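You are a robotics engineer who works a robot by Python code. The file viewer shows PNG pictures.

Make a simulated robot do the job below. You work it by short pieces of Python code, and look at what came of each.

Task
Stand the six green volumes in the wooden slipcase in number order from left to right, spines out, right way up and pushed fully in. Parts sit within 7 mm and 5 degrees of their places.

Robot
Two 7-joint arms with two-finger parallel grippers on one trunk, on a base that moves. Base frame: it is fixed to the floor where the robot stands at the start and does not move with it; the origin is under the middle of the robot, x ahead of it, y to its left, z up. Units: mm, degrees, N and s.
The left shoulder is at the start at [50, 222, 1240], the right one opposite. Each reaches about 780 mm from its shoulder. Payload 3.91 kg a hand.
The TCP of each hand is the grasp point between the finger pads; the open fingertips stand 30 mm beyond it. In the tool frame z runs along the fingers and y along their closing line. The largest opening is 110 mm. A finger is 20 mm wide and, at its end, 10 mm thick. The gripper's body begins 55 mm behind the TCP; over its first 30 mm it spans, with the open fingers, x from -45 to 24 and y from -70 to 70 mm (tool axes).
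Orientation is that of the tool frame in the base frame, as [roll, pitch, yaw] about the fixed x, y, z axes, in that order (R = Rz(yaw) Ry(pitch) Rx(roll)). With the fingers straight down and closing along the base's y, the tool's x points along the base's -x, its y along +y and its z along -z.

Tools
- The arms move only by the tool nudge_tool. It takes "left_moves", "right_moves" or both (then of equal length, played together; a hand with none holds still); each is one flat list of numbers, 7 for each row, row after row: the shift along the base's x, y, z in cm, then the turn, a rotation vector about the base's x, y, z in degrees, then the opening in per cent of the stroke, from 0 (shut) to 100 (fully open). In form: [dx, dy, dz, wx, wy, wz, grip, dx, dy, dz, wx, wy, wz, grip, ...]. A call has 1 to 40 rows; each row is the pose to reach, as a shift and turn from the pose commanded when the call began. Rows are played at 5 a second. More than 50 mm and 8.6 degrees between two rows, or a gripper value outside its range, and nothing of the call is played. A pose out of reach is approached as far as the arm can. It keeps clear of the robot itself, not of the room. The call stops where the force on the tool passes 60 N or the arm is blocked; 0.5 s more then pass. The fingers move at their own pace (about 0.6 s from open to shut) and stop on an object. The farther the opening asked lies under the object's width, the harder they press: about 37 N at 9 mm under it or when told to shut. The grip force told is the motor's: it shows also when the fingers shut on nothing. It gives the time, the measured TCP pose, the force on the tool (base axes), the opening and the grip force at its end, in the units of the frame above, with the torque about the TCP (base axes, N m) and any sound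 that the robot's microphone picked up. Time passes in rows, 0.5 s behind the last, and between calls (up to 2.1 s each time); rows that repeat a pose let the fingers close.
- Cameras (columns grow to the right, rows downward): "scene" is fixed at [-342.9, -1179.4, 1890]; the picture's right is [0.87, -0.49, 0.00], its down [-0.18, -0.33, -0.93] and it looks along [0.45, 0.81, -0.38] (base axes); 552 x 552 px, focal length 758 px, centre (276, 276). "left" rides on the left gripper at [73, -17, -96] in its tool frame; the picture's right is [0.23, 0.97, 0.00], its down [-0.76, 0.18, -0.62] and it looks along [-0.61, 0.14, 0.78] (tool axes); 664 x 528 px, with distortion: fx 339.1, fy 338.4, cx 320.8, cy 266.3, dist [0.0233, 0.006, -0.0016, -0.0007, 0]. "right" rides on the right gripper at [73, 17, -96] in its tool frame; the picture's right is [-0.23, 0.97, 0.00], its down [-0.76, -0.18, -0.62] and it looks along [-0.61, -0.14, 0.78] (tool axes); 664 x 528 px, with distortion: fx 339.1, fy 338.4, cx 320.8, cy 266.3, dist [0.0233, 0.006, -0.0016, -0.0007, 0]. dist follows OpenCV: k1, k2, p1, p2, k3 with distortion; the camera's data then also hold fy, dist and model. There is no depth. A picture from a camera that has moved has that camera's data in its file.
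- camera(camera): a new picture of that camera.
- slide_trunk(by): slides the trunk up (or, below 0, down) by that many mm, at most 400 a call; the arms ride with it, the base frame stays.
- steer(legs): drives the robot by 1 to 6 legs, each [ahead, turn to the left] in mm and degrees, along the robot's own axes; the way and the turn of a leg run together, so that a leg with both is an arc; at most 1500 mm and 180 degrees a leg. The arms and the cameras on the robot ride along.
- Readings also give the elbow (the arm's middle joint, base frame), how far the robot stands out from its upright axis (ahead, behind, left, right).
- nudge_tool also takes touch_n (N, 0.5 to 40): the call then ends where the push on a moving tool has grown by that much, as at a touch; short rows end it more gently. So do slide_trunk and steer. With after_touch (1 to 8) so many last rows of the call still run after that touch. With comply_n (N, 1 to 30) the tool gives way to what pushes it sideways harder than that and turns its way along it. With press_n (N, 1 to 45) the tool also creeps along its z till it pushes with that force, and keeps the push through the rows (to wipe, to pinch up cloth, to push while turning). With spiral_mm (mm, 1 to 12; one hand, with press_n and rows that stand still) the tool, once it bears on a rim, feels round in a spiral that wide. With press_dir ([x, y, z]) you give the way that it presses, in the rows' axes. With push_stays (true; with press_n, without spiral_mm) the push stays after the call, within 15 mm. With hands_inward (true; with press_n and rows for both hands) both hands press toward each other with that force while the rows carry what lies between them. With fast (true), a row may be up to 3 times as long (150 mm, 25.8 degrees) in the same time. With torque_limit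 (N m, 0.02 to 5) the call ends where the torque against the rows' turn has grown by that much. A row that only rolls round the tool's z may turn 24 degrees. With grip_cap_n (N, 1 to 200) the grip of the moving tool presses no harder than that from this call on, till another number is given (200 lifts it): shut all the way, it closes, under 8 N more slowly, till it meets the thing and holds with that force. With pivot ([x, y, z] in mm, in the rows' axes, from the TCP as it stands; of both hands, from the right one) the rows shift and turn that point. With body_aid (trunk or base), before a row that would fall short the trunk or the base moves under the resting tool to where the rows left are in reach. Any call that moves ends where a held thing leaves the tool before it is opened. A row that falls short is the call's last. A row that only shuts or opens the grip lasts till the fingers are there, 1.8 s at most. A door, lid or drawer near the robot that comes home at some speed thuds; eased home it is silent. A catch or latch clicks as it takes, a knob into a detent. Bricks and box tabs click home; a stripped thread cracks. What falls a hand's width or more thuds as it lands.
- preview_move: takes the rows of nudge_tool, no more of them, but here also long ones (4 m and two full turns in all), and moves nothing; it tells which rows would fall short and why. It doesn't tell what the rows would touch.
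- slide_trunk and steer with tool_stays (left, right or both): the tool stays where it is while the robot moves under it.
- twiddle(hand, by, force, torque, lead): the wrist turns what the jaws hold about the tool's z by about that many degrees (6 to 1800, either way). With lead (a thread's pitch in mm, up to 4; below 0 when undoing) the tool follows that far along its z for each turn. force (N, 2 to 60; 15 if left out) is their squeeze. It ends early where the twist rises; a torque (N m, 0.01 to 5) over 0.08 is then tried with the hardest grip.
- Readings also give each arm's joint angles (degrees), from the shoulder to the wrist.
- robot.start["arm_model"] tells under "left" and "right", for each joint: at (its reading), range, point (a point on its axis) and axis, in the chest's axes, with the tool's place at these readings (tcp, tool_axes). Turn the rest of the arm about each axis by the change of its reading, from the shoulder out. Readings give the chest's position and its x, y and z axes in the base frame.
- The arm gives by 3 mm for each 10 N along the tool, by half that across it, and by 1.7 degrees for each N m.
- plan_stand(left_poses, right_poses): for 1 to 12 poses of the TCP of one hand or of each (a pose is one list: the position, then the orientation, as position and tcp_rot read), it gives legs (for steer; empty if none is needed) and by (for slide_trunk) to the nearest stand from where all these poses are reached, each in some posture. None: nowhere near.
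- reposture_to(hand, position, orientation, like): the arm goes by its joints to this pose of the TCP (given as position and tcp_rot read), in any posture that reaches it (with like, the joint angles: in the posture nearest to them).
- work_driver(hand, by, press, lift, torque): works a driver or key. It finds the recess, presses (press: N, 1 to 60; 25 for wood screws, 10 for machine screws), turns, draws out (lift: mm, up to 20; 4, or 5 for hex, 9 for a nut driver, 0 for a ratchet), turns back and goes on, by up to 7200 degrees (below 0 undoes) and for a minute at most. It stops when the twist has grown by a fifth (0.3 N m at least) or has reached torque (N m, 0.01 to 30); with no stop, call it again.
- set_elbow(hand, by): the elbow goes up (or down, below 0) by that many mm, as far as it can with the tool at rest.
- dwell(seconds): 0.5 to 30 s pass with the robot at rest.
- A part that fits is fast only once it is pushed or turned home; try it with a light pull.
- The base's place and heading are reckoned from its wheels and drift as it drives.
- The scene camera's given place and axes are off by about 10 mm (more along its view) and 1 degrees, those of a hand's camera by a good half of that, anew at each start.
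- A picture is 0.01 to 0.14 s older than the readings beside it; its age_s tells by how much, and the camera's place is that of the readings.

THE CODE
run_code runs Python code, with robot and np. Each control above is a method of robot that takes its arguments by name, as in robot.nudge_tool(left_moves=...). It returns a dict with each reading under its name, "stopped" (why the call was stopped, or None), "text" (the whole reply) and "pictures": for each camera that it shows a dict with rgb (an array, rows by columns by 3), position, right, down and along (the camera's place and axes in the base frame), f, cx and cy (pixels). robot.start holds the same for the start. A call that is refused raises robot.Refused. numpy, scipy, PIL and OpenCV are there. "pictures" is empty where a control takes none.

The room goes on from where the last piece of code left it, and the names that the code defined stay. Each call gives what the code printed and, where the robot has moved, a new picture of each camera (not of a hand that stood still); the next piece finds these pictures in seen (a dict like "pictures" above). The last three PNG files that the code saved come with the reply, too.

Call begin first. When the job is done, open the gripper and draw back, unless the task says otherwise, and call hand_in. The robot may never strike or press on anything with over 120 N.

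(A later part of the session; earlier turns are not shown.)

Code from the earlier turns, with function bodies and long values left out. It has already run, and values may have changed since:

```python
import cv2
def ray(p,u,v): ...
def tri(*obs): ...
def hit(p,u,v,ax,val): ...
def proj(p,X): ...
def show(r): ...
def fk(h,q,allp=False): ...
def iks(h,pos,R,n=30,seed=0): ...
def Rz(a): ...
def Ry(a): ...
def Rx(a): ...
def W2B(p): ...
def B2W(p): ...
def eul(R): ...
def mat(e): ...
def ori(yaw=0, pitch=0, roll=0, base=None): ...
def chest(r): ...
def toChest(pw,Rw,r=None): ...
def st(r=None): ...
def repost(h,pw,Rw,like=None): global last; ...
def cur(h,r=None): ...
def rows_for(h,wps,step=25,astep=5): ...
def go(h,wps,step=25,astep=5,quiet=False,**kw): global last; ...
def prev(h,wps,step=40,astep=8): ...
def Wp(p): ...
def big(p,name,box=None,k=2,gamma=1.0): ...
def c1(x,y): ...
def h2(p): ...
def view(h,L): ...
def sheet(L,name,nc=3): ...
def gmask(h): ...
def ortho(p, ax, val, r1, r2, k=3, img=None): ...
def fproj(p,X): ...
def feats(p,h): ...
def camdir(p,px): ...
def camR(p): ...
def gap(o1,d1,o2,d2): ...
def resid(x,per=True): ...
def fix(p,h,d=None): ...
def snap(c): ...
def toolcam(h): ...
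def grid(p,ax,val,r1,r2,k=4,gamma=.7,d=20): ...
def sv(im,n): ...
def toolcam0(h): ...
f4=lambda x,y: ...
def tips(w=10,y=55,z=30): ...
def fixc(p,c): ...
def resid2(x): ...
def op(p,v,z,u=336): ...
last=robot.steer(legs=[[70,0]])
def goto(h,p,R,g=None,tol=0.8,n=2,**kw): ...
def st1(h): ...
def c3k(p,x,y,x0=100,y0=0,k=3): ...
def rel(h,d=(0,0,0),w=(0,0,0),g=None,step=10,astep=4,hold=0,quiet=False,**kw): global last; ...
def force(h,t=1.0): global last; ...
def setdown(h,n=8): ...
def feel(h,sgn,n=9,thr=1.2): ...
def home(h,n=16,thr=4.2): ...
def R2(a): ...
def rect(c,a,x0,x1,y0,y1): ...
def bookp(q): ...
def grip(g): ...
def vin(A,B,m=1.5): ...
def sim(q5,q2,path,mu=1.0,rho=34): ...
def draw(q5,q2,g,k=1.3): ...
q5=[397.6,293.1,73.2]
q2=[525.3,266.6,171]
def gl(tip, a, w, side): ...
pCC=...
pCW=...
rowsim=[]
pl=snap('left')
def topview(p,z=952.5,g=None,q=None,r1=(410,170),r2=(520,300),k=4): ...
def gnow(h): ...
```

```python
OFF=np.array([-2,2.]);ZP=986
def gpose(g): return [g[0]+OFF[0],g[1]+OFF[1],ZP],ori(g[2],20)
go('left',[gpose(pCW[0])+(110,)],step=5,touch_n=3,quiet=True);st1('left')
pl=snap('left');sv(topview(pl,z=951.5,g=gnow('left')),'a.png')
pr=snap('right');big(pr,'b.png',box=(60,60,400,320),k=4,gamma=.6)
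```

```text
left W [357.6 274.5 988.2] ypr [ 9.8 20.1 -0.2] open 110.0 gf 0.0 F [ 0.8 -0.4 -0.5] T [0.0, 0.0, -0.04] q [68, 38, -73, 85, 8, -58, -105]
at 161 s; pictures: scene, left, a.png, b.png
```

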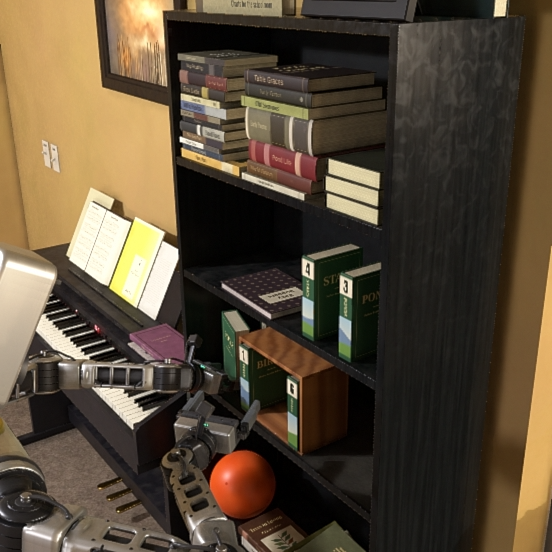

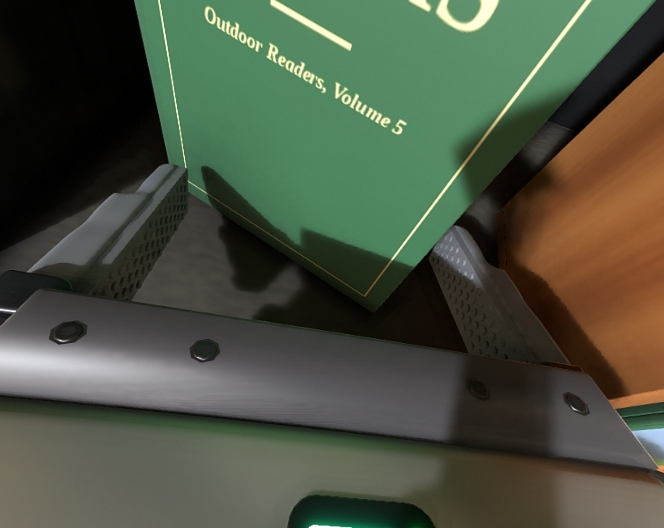

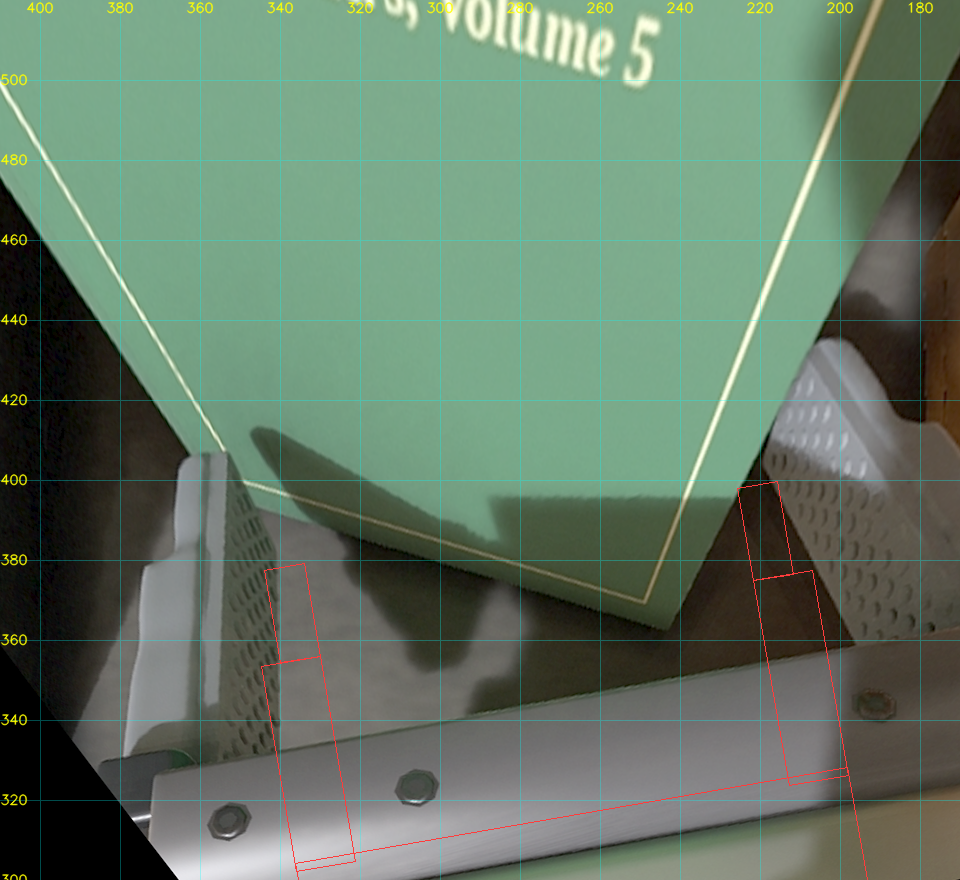

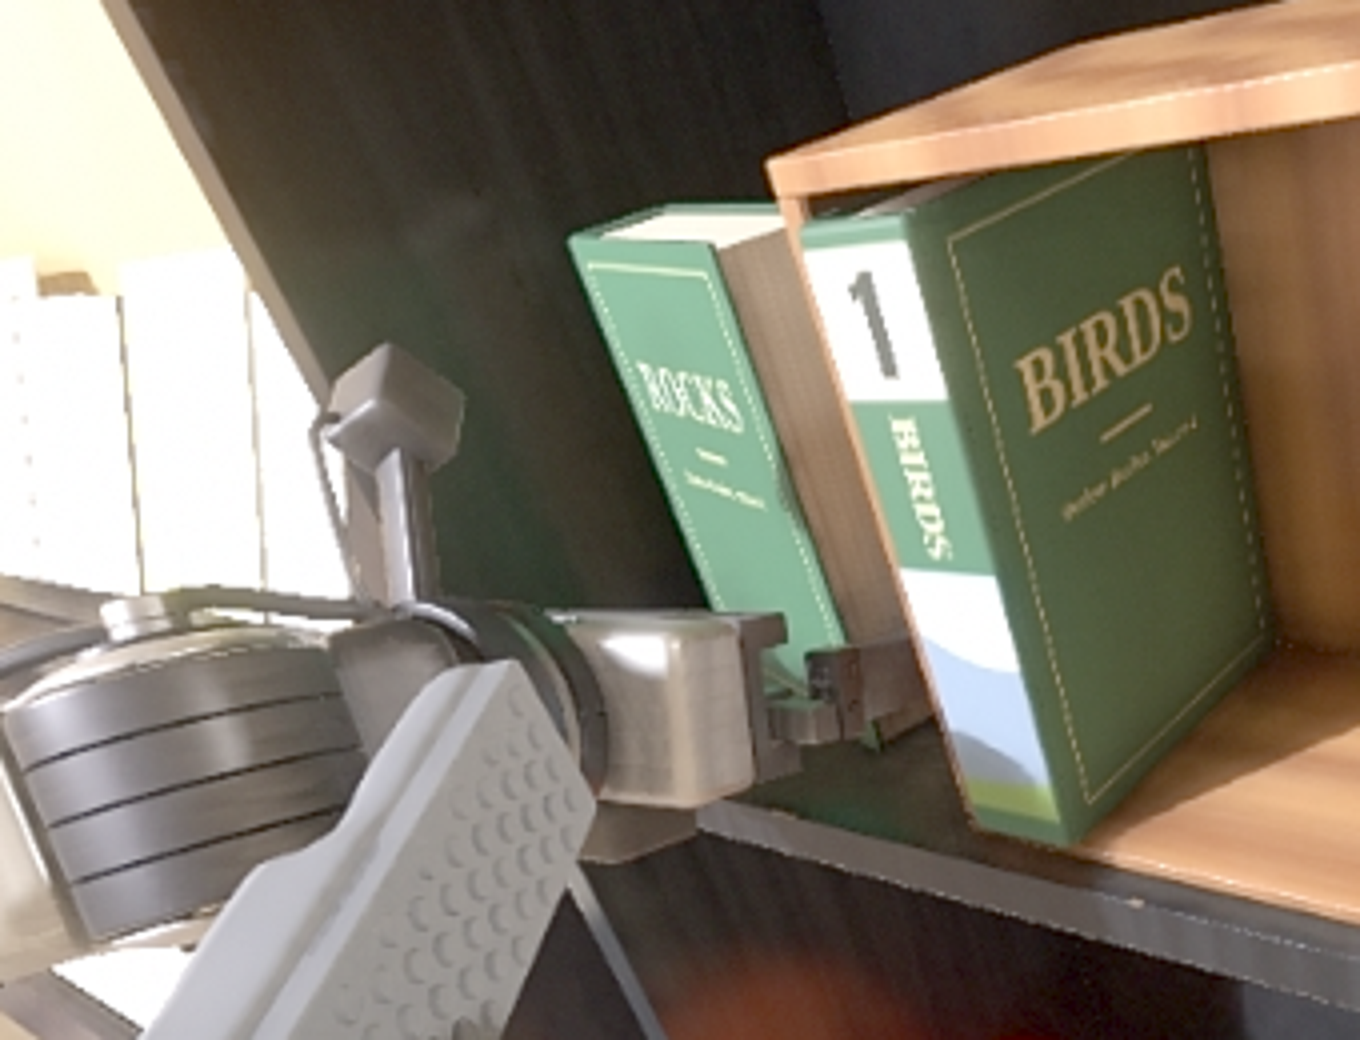

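```python
rel('left',(22,3,-1),step=1.5,touch_n=5)
pl=snap('left');a=topview(pl,z=951.5,g=gnow('left'),k=3)
if not last['stopped']: rel('left',(10,2,0),step=1.5,touch_n=4)
pl=snap('left');sv(np.hstack([a,topview(pl,z=951.5,g=gnow('left'),k=3)]),'a.png')
pr=snap('right');big(pr,'b.png',box=(60,60,400,320),k=4,gamma=.6)
```

```text
left W [380.9 278.2 986.8] ypr [10.2 20.  -0.1] open 110.0 gf 0.0 F [-1.3  0.9  0.2] T [0.01, -0.0, 0.07] q [69, 34, -73, 78, 8, -54, -107]
STOPPED stopped in row 5 (left hand): the force on the tool changed by as much as was asked; the commanded pose now lies on the row's line, as far along as the tool got
left W [385.3 279.1 986.3] ypr [10.1 20.2 -0.1] open 110.0 gf 0.0 F [-0.7  0.4  0.7] T [0.03, -0.02, 0.0] q [70, 34, -73, 76, 9, -53, -107]
["stopped in row 5 (left hand): the force on the tool changed by as much as was asked; the commanded pose now lies on the row's line, as far along as the tool got"]
at 167 s; pictures: scene, left, a.png, b.png
```

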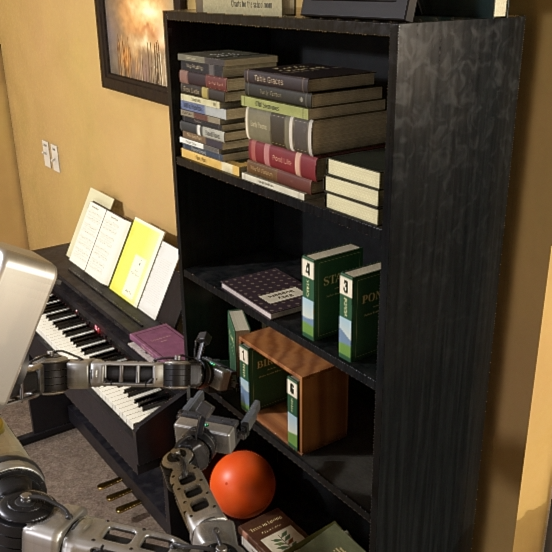

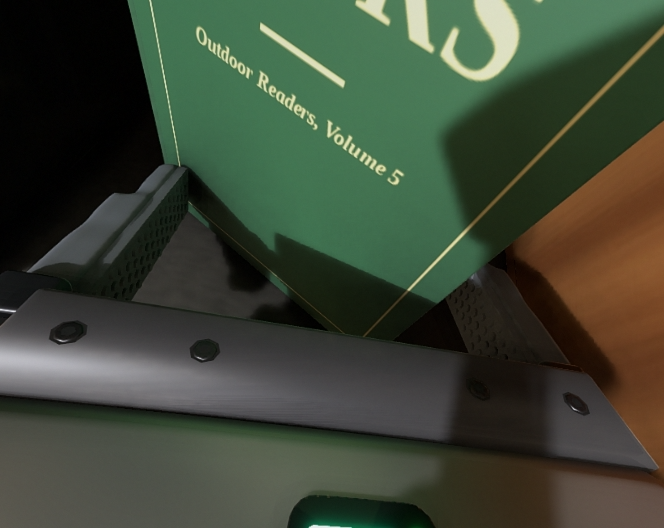

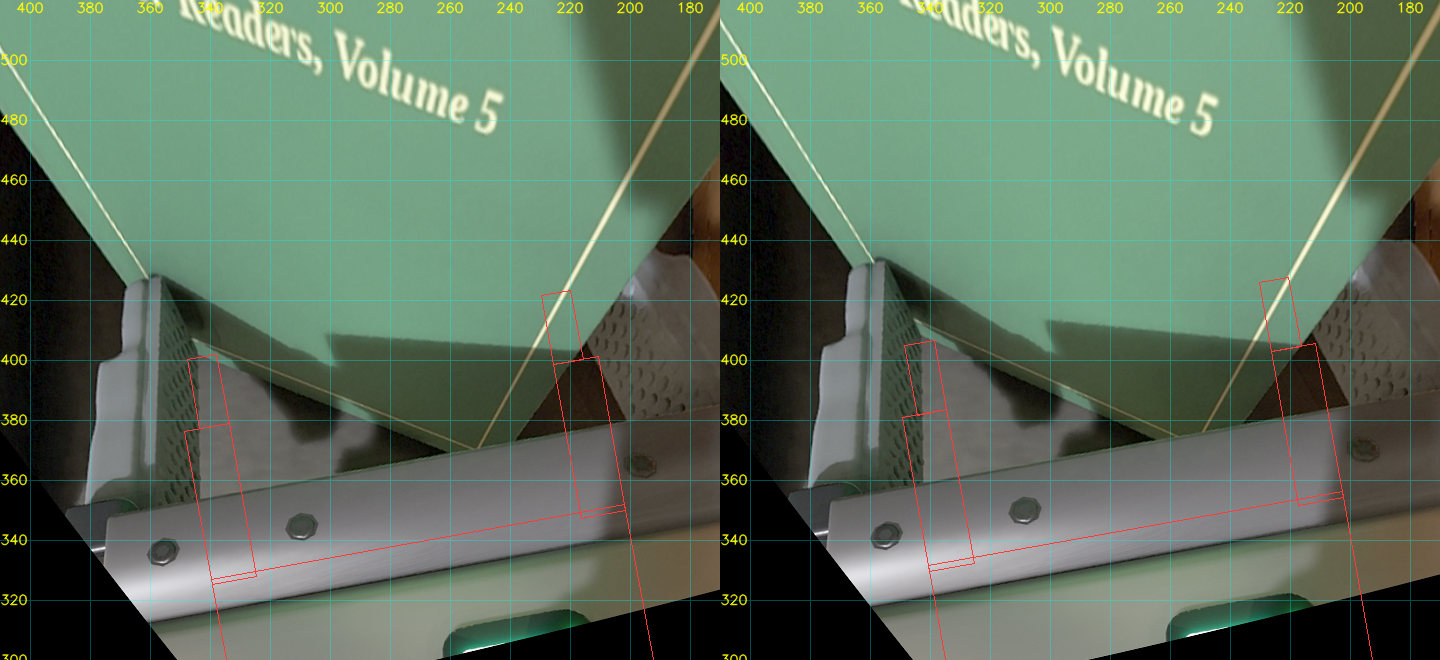

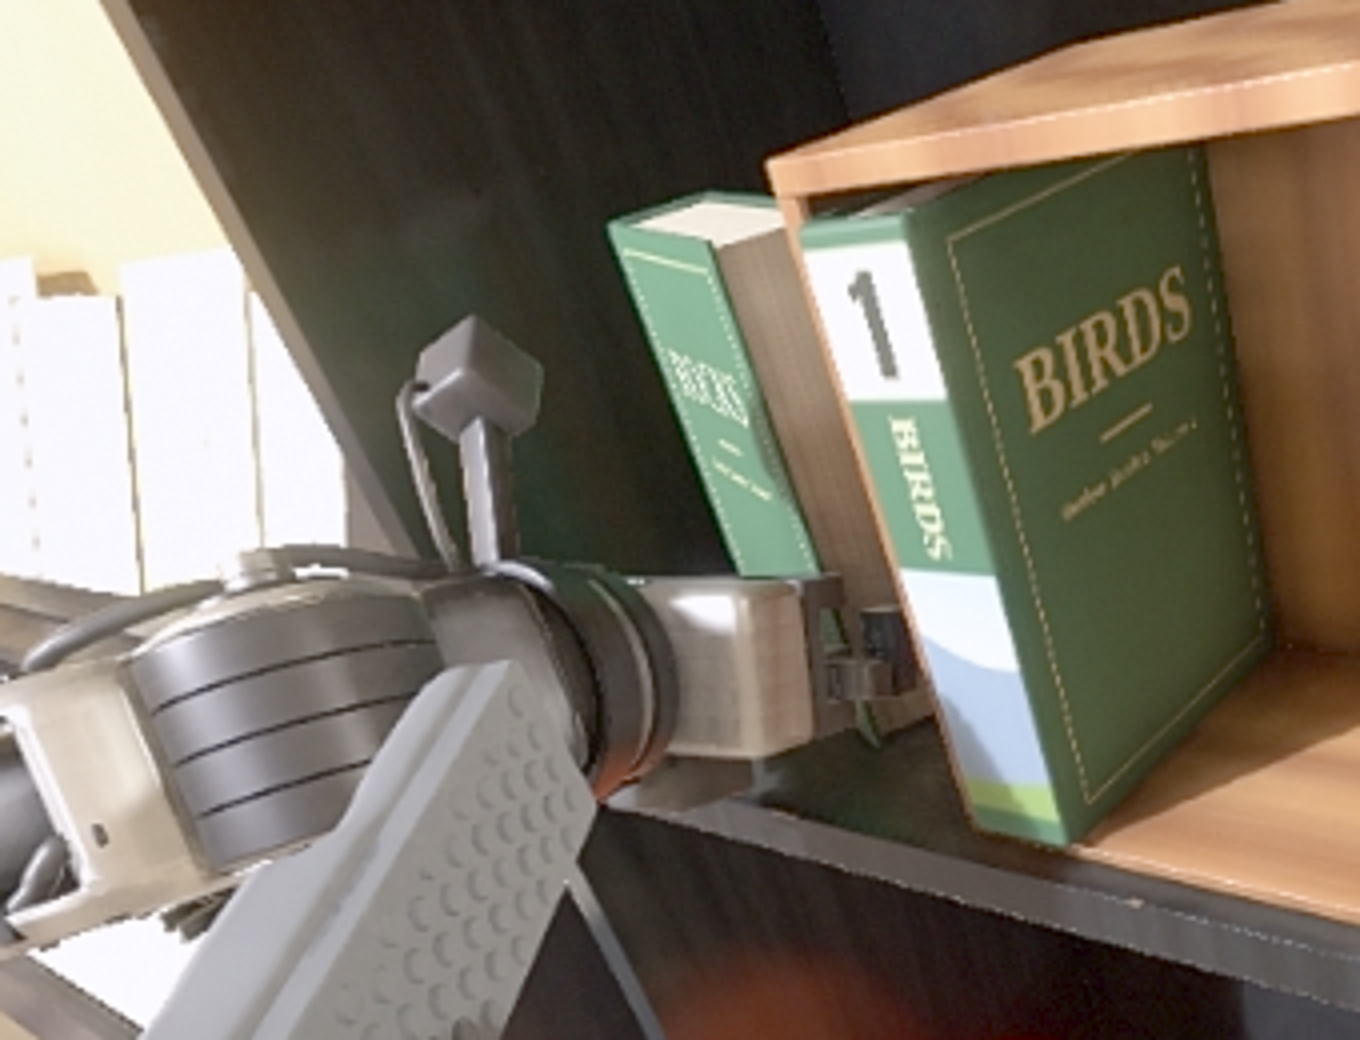

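```python
t,R=cur('left')
def overlay(p,segs,box,k=4,gamma=.6):
    im=(255*(p['rgb']/255.)**gamma).astype(np.uint8)[box[1]:box[3],box[0]:box[2]]
    im=cv2.resize(im,None,fx=k,fy=k,interpolation=cv2.INTER_CUBIC)
    for a,b,c in segs:
        P=(fproj(p,np.linspace(a,b,8))-box[:2]+.5)*k
        cv2.polylines(im,[P.round().astype(np.int32)],False,c,1,cv2.LINE_AA)
    return im
def boxsegs(t,R,lo,hi,c):
    import itertools
    V=[np.array(v) for v in itertools.product(*zip(lo,hi))]
    return [(t+R@a,t+R@b,c) for i,a in enumerate(V) for b in V[i+1:] if (a!=b).sum()==1]
segs=boxsegs(t,R,(-45,-70,-85),(24,70,-55),(255,0,0))+[([320,398,952],[320,0,952],(0,255,255))]
sv(overlay(pr,segs,(130,150,330,300),k=7),'a.png')
ps=snap('scene');big(ps,'b.png',box=(150,290,290,430),k=8,gamma=.6)
print([(t+R@np.array([-45,y,-55])).round() for y in(-70,0,70)])
force('left',1.5)
```

```text
[array([307., 336., 963.]), array([319., 267., 963.]), array([332., 198., 963.])]
mean F [0.38, -0.24, 0.2] T [0.052, 0.015, 0.01] at [385.2 279.3 986.3]
at 168 s; pictures: scene, a.png, b.png
```

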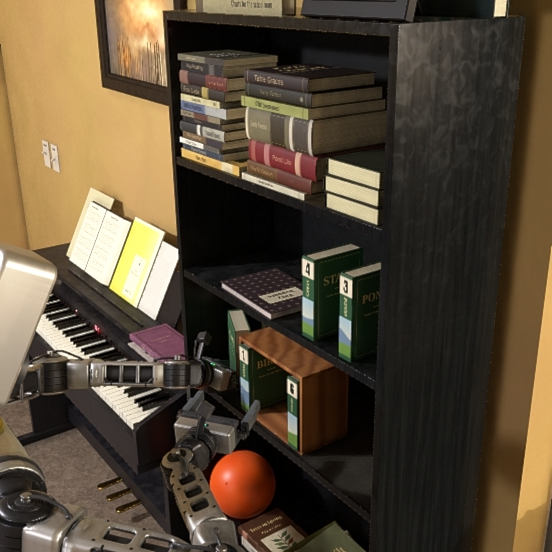

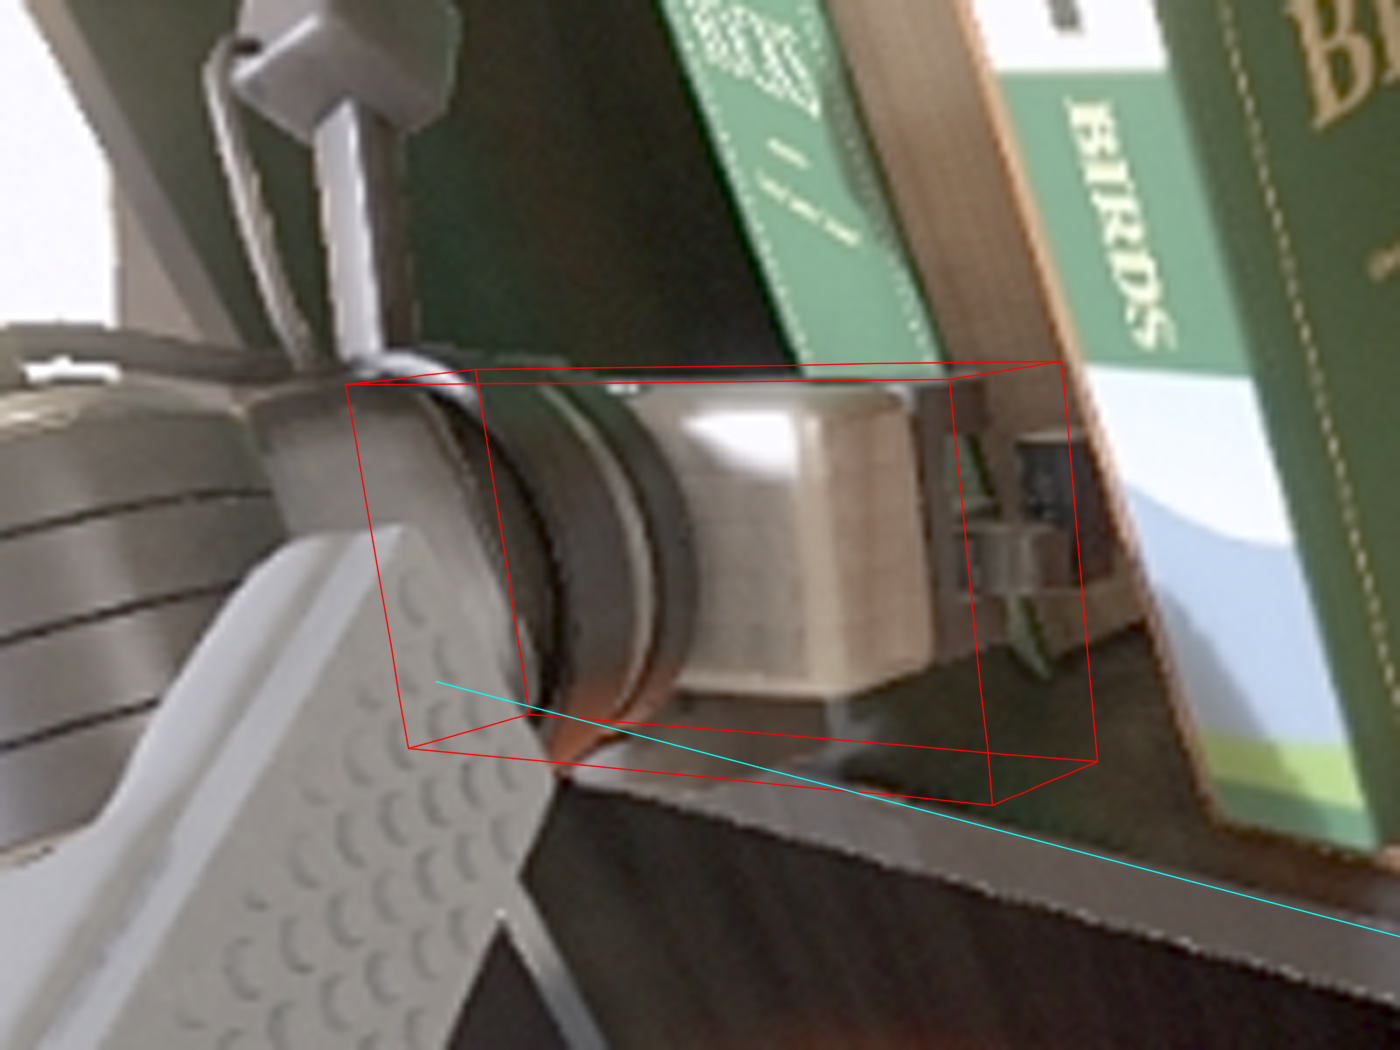

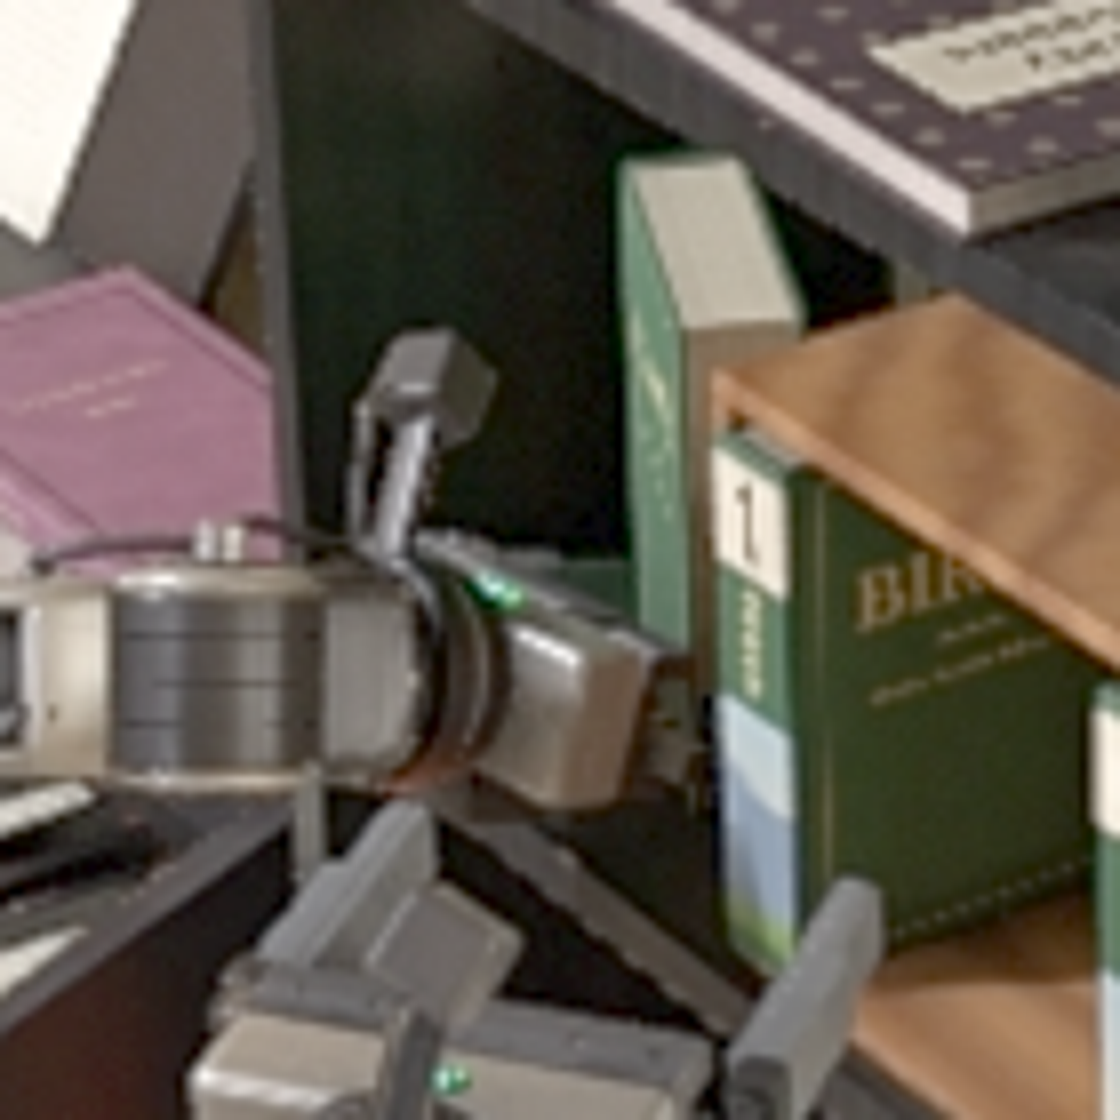

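```python
def tipnow(h,side):
    g=gnow(h);return np.array(g[:2])+R2(g[2])@np.array([31.5,side*g[3]/2])
print(tipnow('left',1))
plan=[gl((409,339),11,106,1),gl((410,338),12.5,100,1),gl((411,337),14,94,1),gl((411,336),15,88,1),gl((411,335),16,82,1),gl((411,334),17,76,1),gl((411,333),18,70,1),gl((410,332),18.5,64,1),gl((409,331),19,58,1),gl((408,330),19.5,52,1),gl((408,329),20,46,1),gl((408,328),20,40,1)]
gprev=gnow('left');gprev[3]=110
def gstep(g):
    global gprev
    rel('left',(g[0]-gprev[0],g[1]-gprev[1],0),w=(0,0,g[2]-gprev[2]),g=g[3],step=1.5,astep=.7,hold=3,grip_cap_n=7);gprev=g
    return np.linalg.norm(last['left_wrist_force'])<5 and not last['stopped']
ims=[]
for i,g in enumerate(plan[:5]):
    ok=gstep(g)
    if i in(2,4) or not ok: pl=snap('left');ims.append(topview(pl,z=951.5,g=gnow('left'),k=3))
    if not ok: break
sv(np.hstack(ims),'a.png')
pr=snap('right');big(pr,'b.png',box=(60,60,400,320),k=4,gamma=.6)
```

```text
[406.6 339. ]
left W [387.9 281.3 985.1] ypr [10.7 20.2 -0.1] open 107.9 gf 0.1 F [-0.2 -0.4  0.9] T [-0.03, 0.02, 0.02] q [70, 33, -73, 75, 9, -52, -107]
left W [389.4 282.  986.1] ypr [12.4 20.2 -0. ] open 101.8 gf 0.0 F [ 0.2 -1.1  0.2] T [-0.02, 0.0, -0.02] q [70, 32, -73, 74, 8, -54, -106]
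left W [391.  282.4 985.9] ypr [14.  20.1  0. ] open 96.0 gf 0.0 F [ 0.  -0.5 -0.3] T [-0.02, -0.03, 0.03] q [70, 31, -73, 73, 7, -56, -106]
left W [392.3 282.9 985.4] ypr [14.7 20.3  0. ] open 87.6 gf 0.2 F [ 0.4 -0.  -0.3] T [0.02, 0.01, 0.01] q [70, 31, -73, 72, 7, -56, -105]
left W [391.3 285.8 984.9] ypr [16.1 20.2  0. ] open 83.8 gf 0.2 F [ 0.1 -1.1  0.1] T [-0.03, -0.01, -0.02] q [70, 30, -73, 72, 6, -57, -105]
at 176 s; pictures: scene, left, a.png, b.png
```

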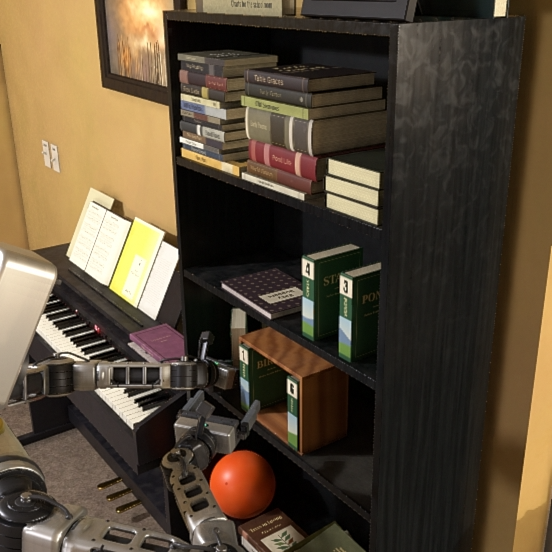

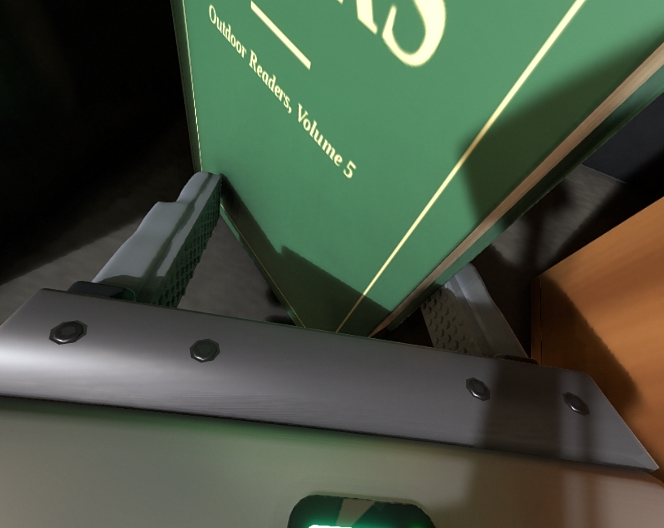

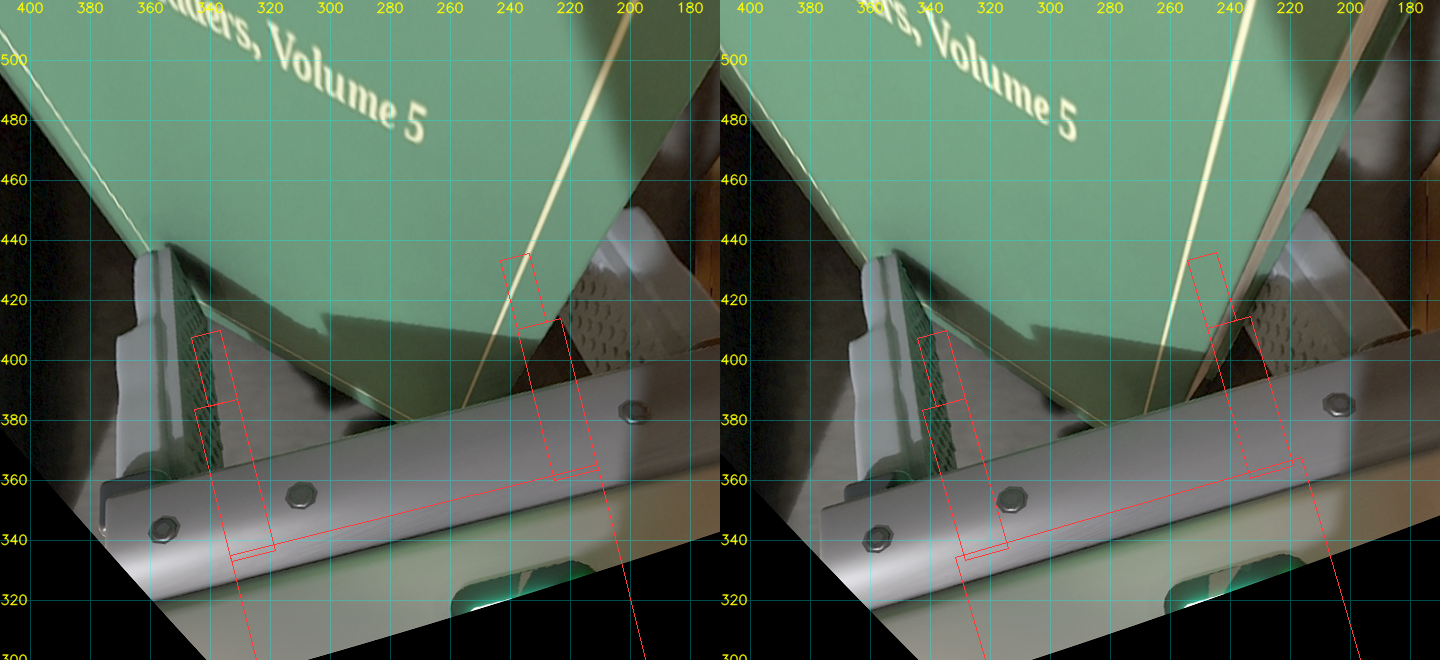

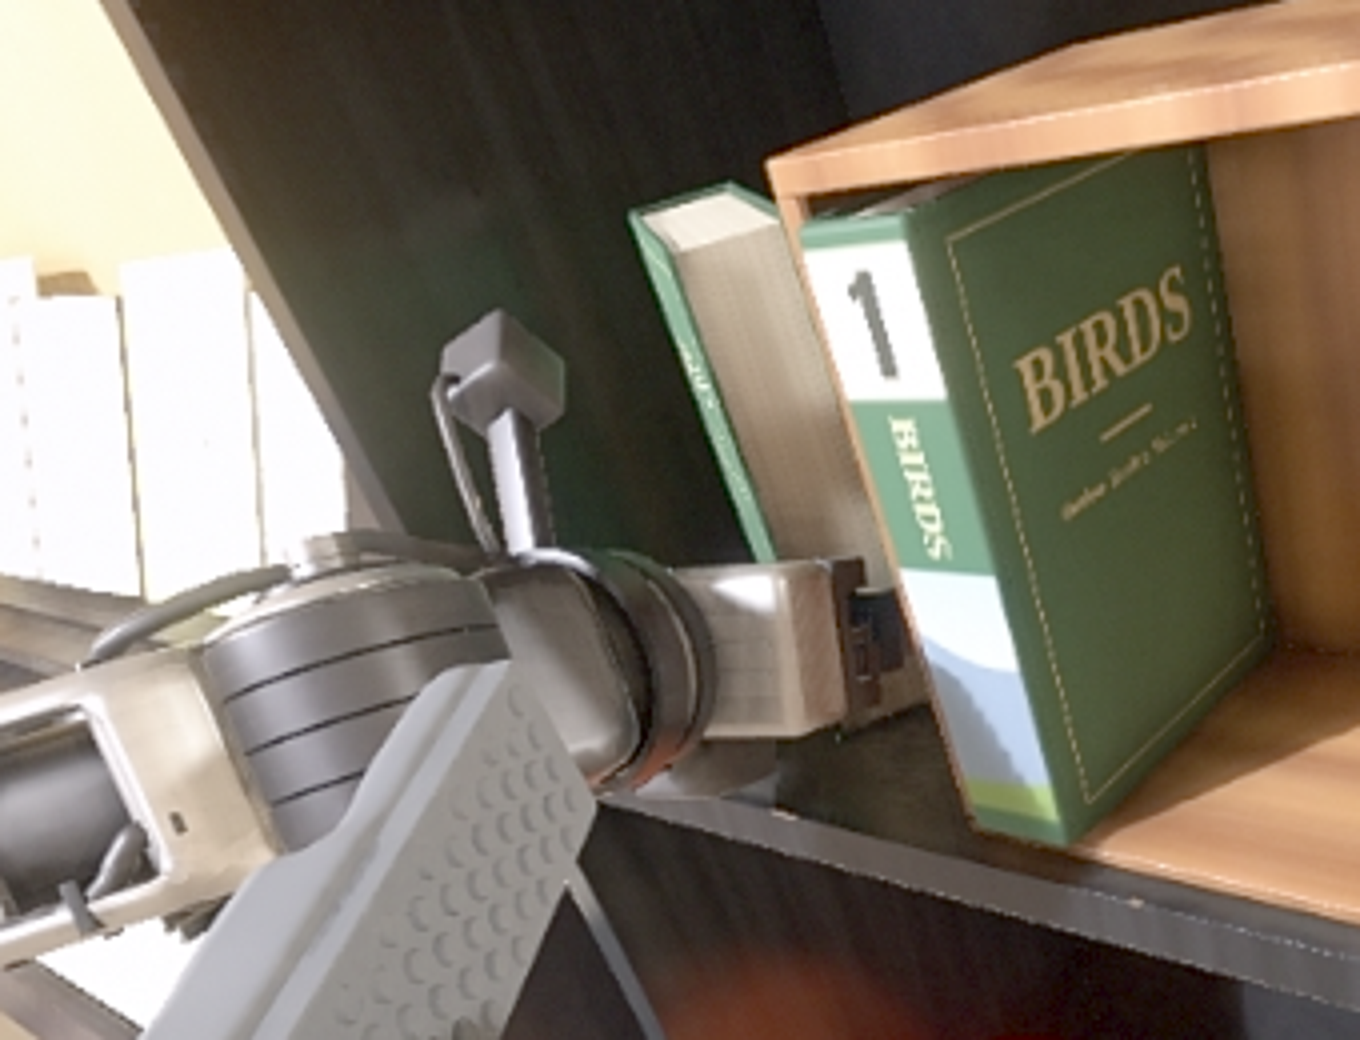

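```python
ims=[]
for i,g in enumerate(plan[5:]):
    ok=gstep(g)
    if i in(2,6) or not ok: pl=snap('left');ims.append(topview(pl,z=951.5,g=gnow('left'),k=3))
    if not ok: break
sv(np.hstack(ims),'a.png')
pr=snap('right');big(pr,'b.png',box=(60,60,400,320),k=4,gamma=.6)
```

```text
left W [393.  287.5 985. ] ypr [17.  20.   0.1] open 77.5 gf 0.0 F [-0.1 -0.4 -0.3] T [-0.02, 0.0, -0.02] q [70, 30, -73, 72, 6, -58, -104]
left W [390.7 287.8 985.4] ypr [18.  20.2  0.1] open 71.1 gf 0.5 F [-0.7 -0.9 -1.3] T [-0.04, -0.01, 0.01] q [70, 30, -73, 72, 6, -59, -104]
left W [389.7 290.8 985.8] ypr [18.6 20.2  0. ] open 62.5 gf 1.1 F [ 0.2 -0.6 -0.2] T [0.02, 0.02, 0.06] q [70, 30, -73, 72, 6, -60, -104]
left W [387.1 291.8 985.3] ypr [19. 20.  0.] open 58.8 gf 0.0 F [-0.1  0.2  0.3] T [0.02, -0.01, 0.04] q [70, 31, -73, 73, 5, -60, -103]
left W [386.1 294.1 985.1] ypr [19.7 20.  -0. ] open 52.5 gf 0.7 F [ 0.2 -1.   0.1] T [0.01, -0.03, 0.04] q [70, 31, -73, 73, 5, -61, -103]
left W [384.2 296.  985.3] ypr [20.2 20.   0. ] open 46.6 gf 2.6 F [0.4 0.7 0.6] T [-0.02, 0.05, 0.09] q [70, 31, -72, 73, 5, -62, -102]
left W [386.1 298.1 986.7] ypr [20.1 20.5 -0. ] open 41.0 gf 1.7 F [ 0.5 -0.1  0.7] T [0.05, -0.02, 0.07] q [70, 31, -72, 73, 6, -62, -103]
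at 185 s; pictures: scene, left, a.png, b.png
```

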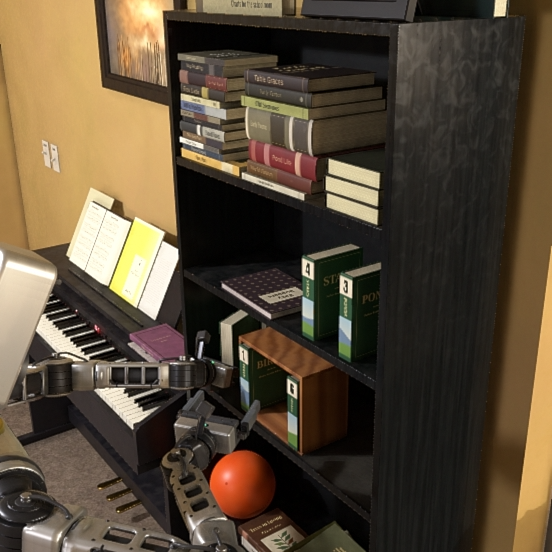

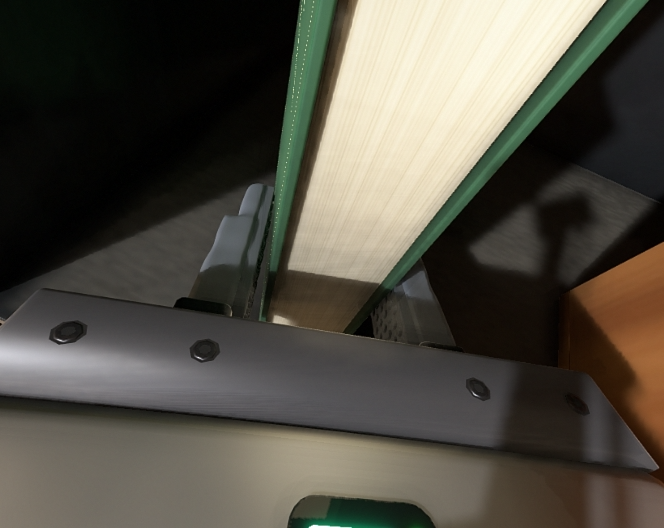

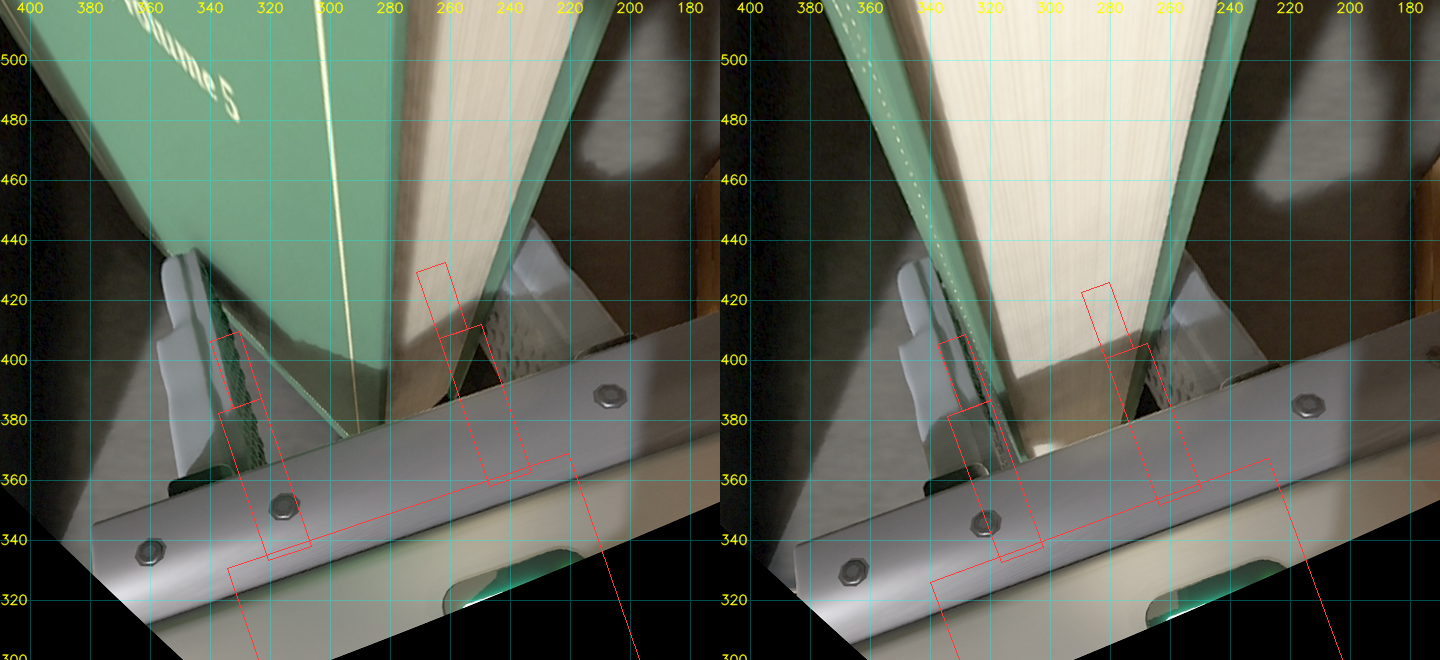

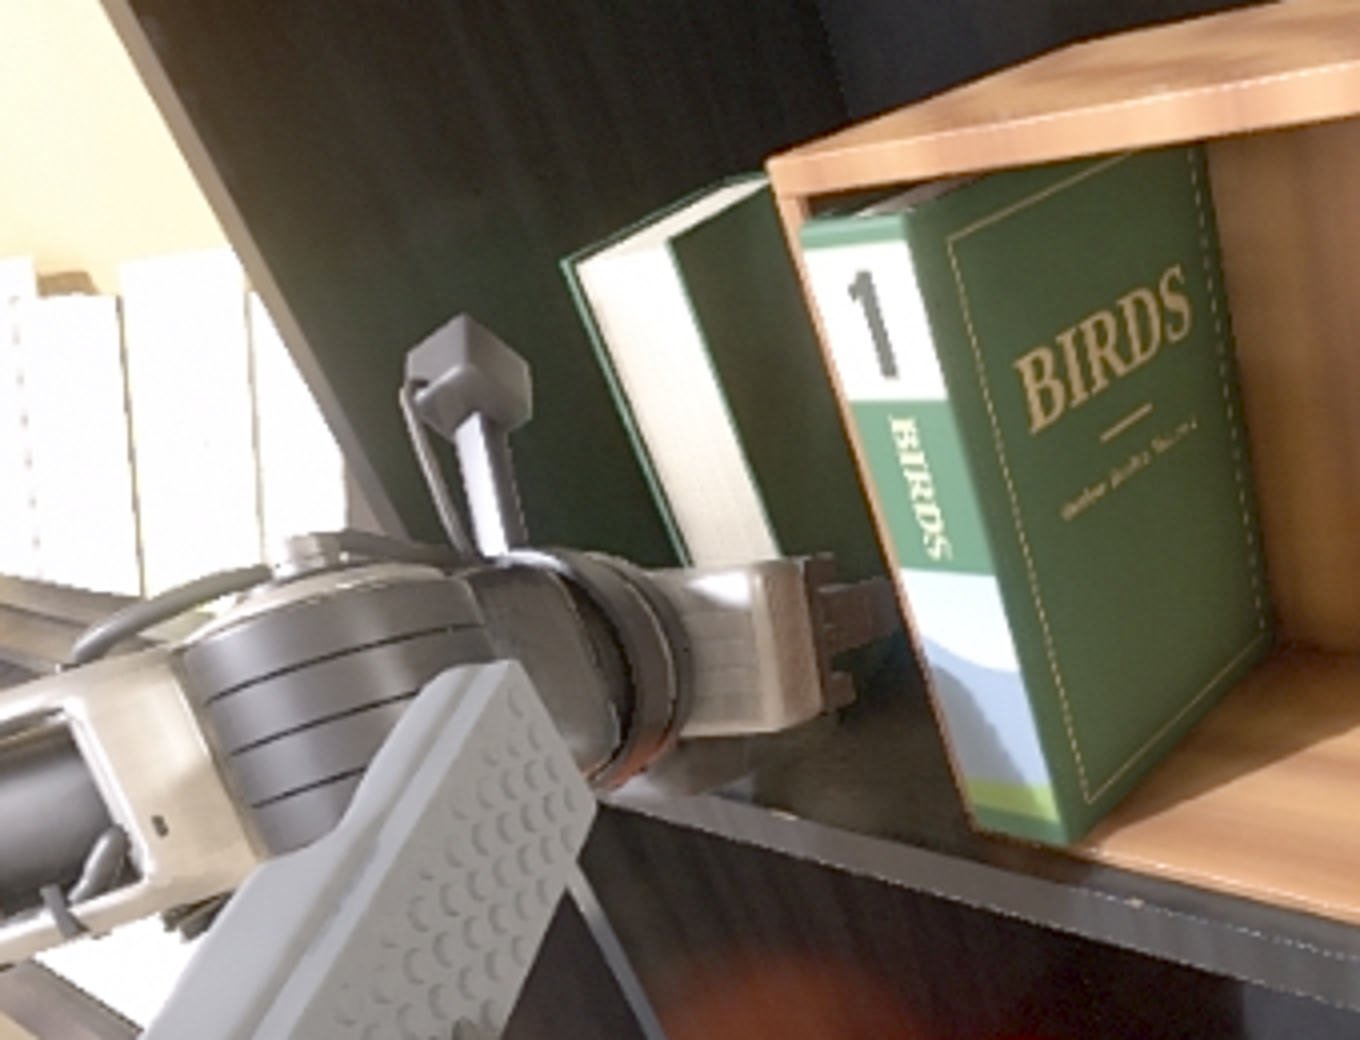

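```python
rel('left',g=30,hold=3,grip_cap_n=7)
rel('left',g=0,hold=3,grip_cap_n=200)
G5=cur('left')
rel('left',(0,0,10),step=3,hold=2)
if B2W(last['left_wrist_force'])[2]<-3:
    rel('left',(-60,0,0),step=5,touch_n=5)
    if not last['stopped']: rel('left',(-130,0,15),step=12)
pr=snap('right');big(pr,'b.png',box=(0,0,664,400),k=2,gamma=.7)
```

```text
left W [386.2 297.9 985.6] ypr [20.  20.3  0. ] open 38.2 gf 7.6 F [-0.5  1.  -0.4] T [-0.01, -0.02, -0.05] q [70, 31, -72, 73, 6, -61, -103]
left W [386.2 297.9 985.6] ypr [20.  20.3  0. ] open 37.9 gf 36.7 F [ 0.7 -0.6  0.1] T [0.0, 0.02, -0.04] q [70, 31, -72, 73, 6, -61, -103]
left W [386.2 296.7 995. ] ypr [19.9 20.5 -0.1] open 37.9 gf 36.4 F [-0.9  0.4 -6.1] T [-0.09, 0.22, 0.02] q [71, 31, -72, 74, 7, -62, -104]
left W [325.6 299.7 994.2] ypr [19.9 20.4 -0.1] open 37.9 gf 36.1 F [-0.7 -0.  -5.6] T [-0.06, 0.18, -0.01] q [67, 40, -72, 92, 6, -72, -101]
left W [ 194.7  297.5 1010.7] ypr [19.8 20.5 -0.1] open 37.9 gf 36.5 F [ 1.  -0.1 -5.4] T [-0.06, 0.21, -0.02] q [61, 54, -70, 125, 5, -90, -96]
at 194 s; pictures: scene, left, b.png
```

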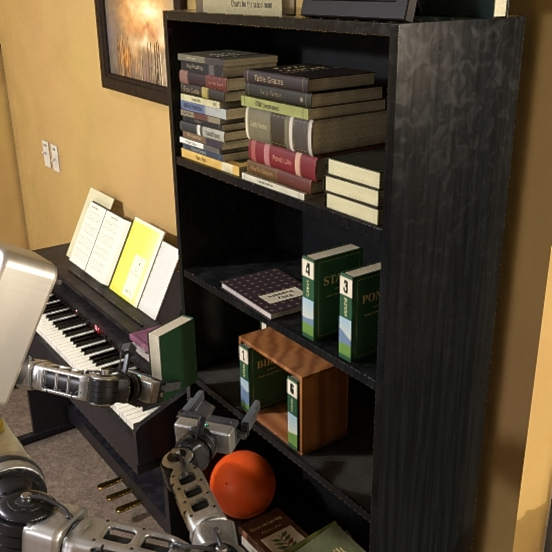

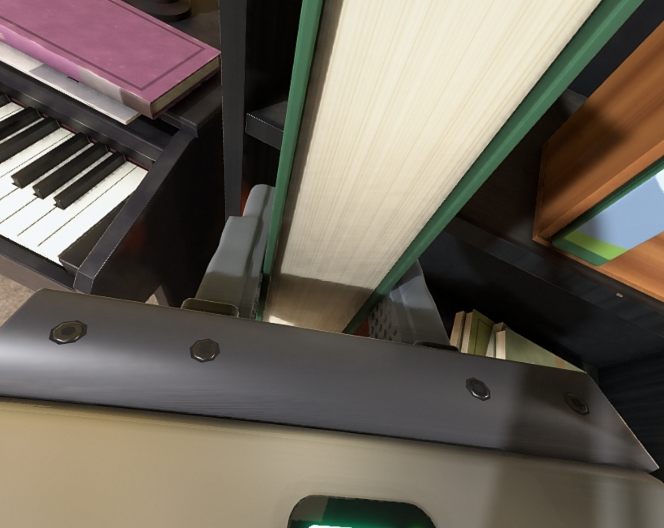

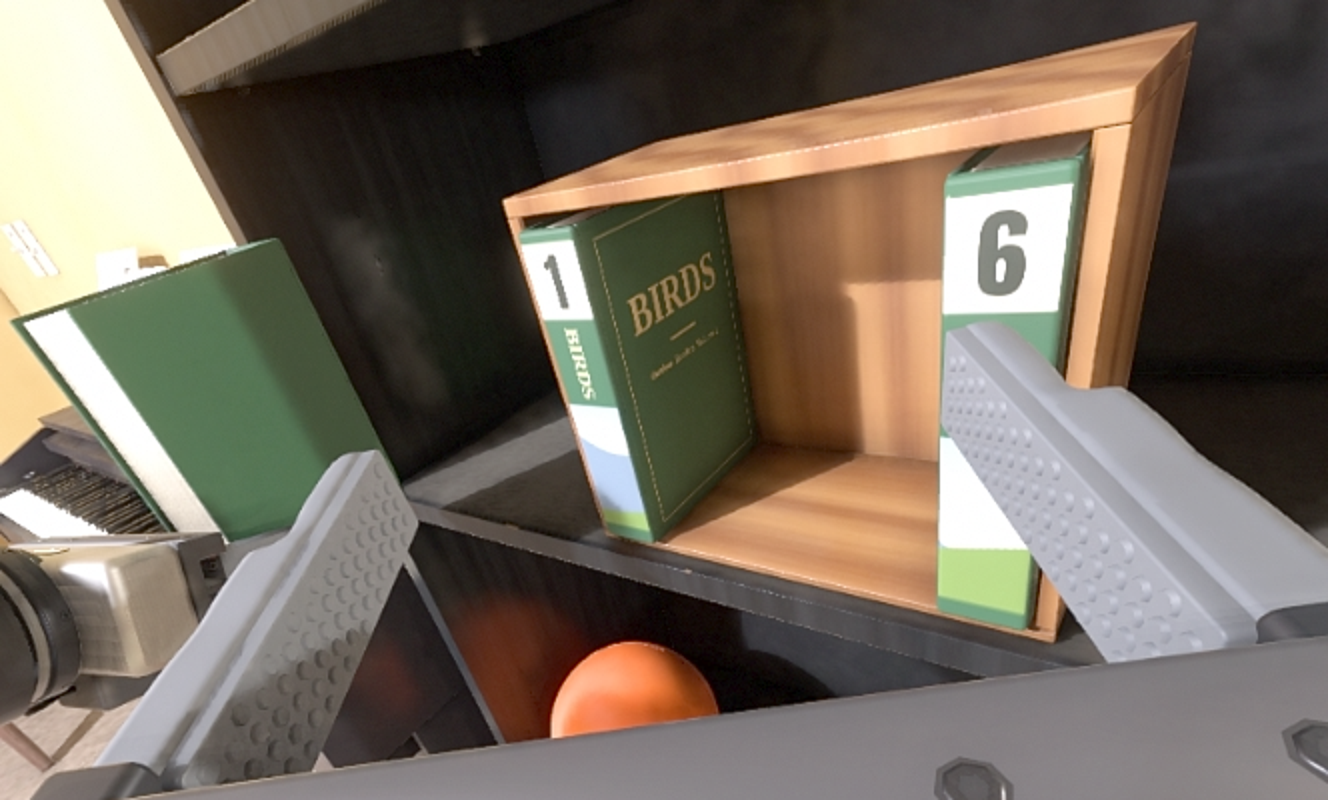

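```python
prev('right',[([110,-130,1070],ori(90,0))])
prev('left',[([130,250,1020],ori(-30,20.3)),([110,120,1020],ori(-90,20.3))])
for h,pw,R in(('left',[110,120,1020],ori(-90,20.3)),('right',[110,25,1070],ori(90,0))):
    p,Rc=toChest(pw,R)
    for q in iks(h,p,Rc,8): print(h,q,fk(h,q,True)[2][3])
```

```text
every row is in reach
every row is in reach
left [ 57.9  53.1 -58.8 106.4 -51.9  52.  -59.5] [218.5 449.8 -93.6]
left [ 44.4  45.5 -39.5 106.4 115.5 -62.2 128. ] [ 213.5  425.4 -144.7]
right [ 47.6  41.  -47.8 106.4 -47.2  43.6 -63.8] [ 232.3 -406.2 -148. ]
right [ 35.9  28.7 -28.8 106.4 113.8 -57.1 127.7] [ 219.9 -356.9 -204.9]
at 194 s; pictures: scene
```

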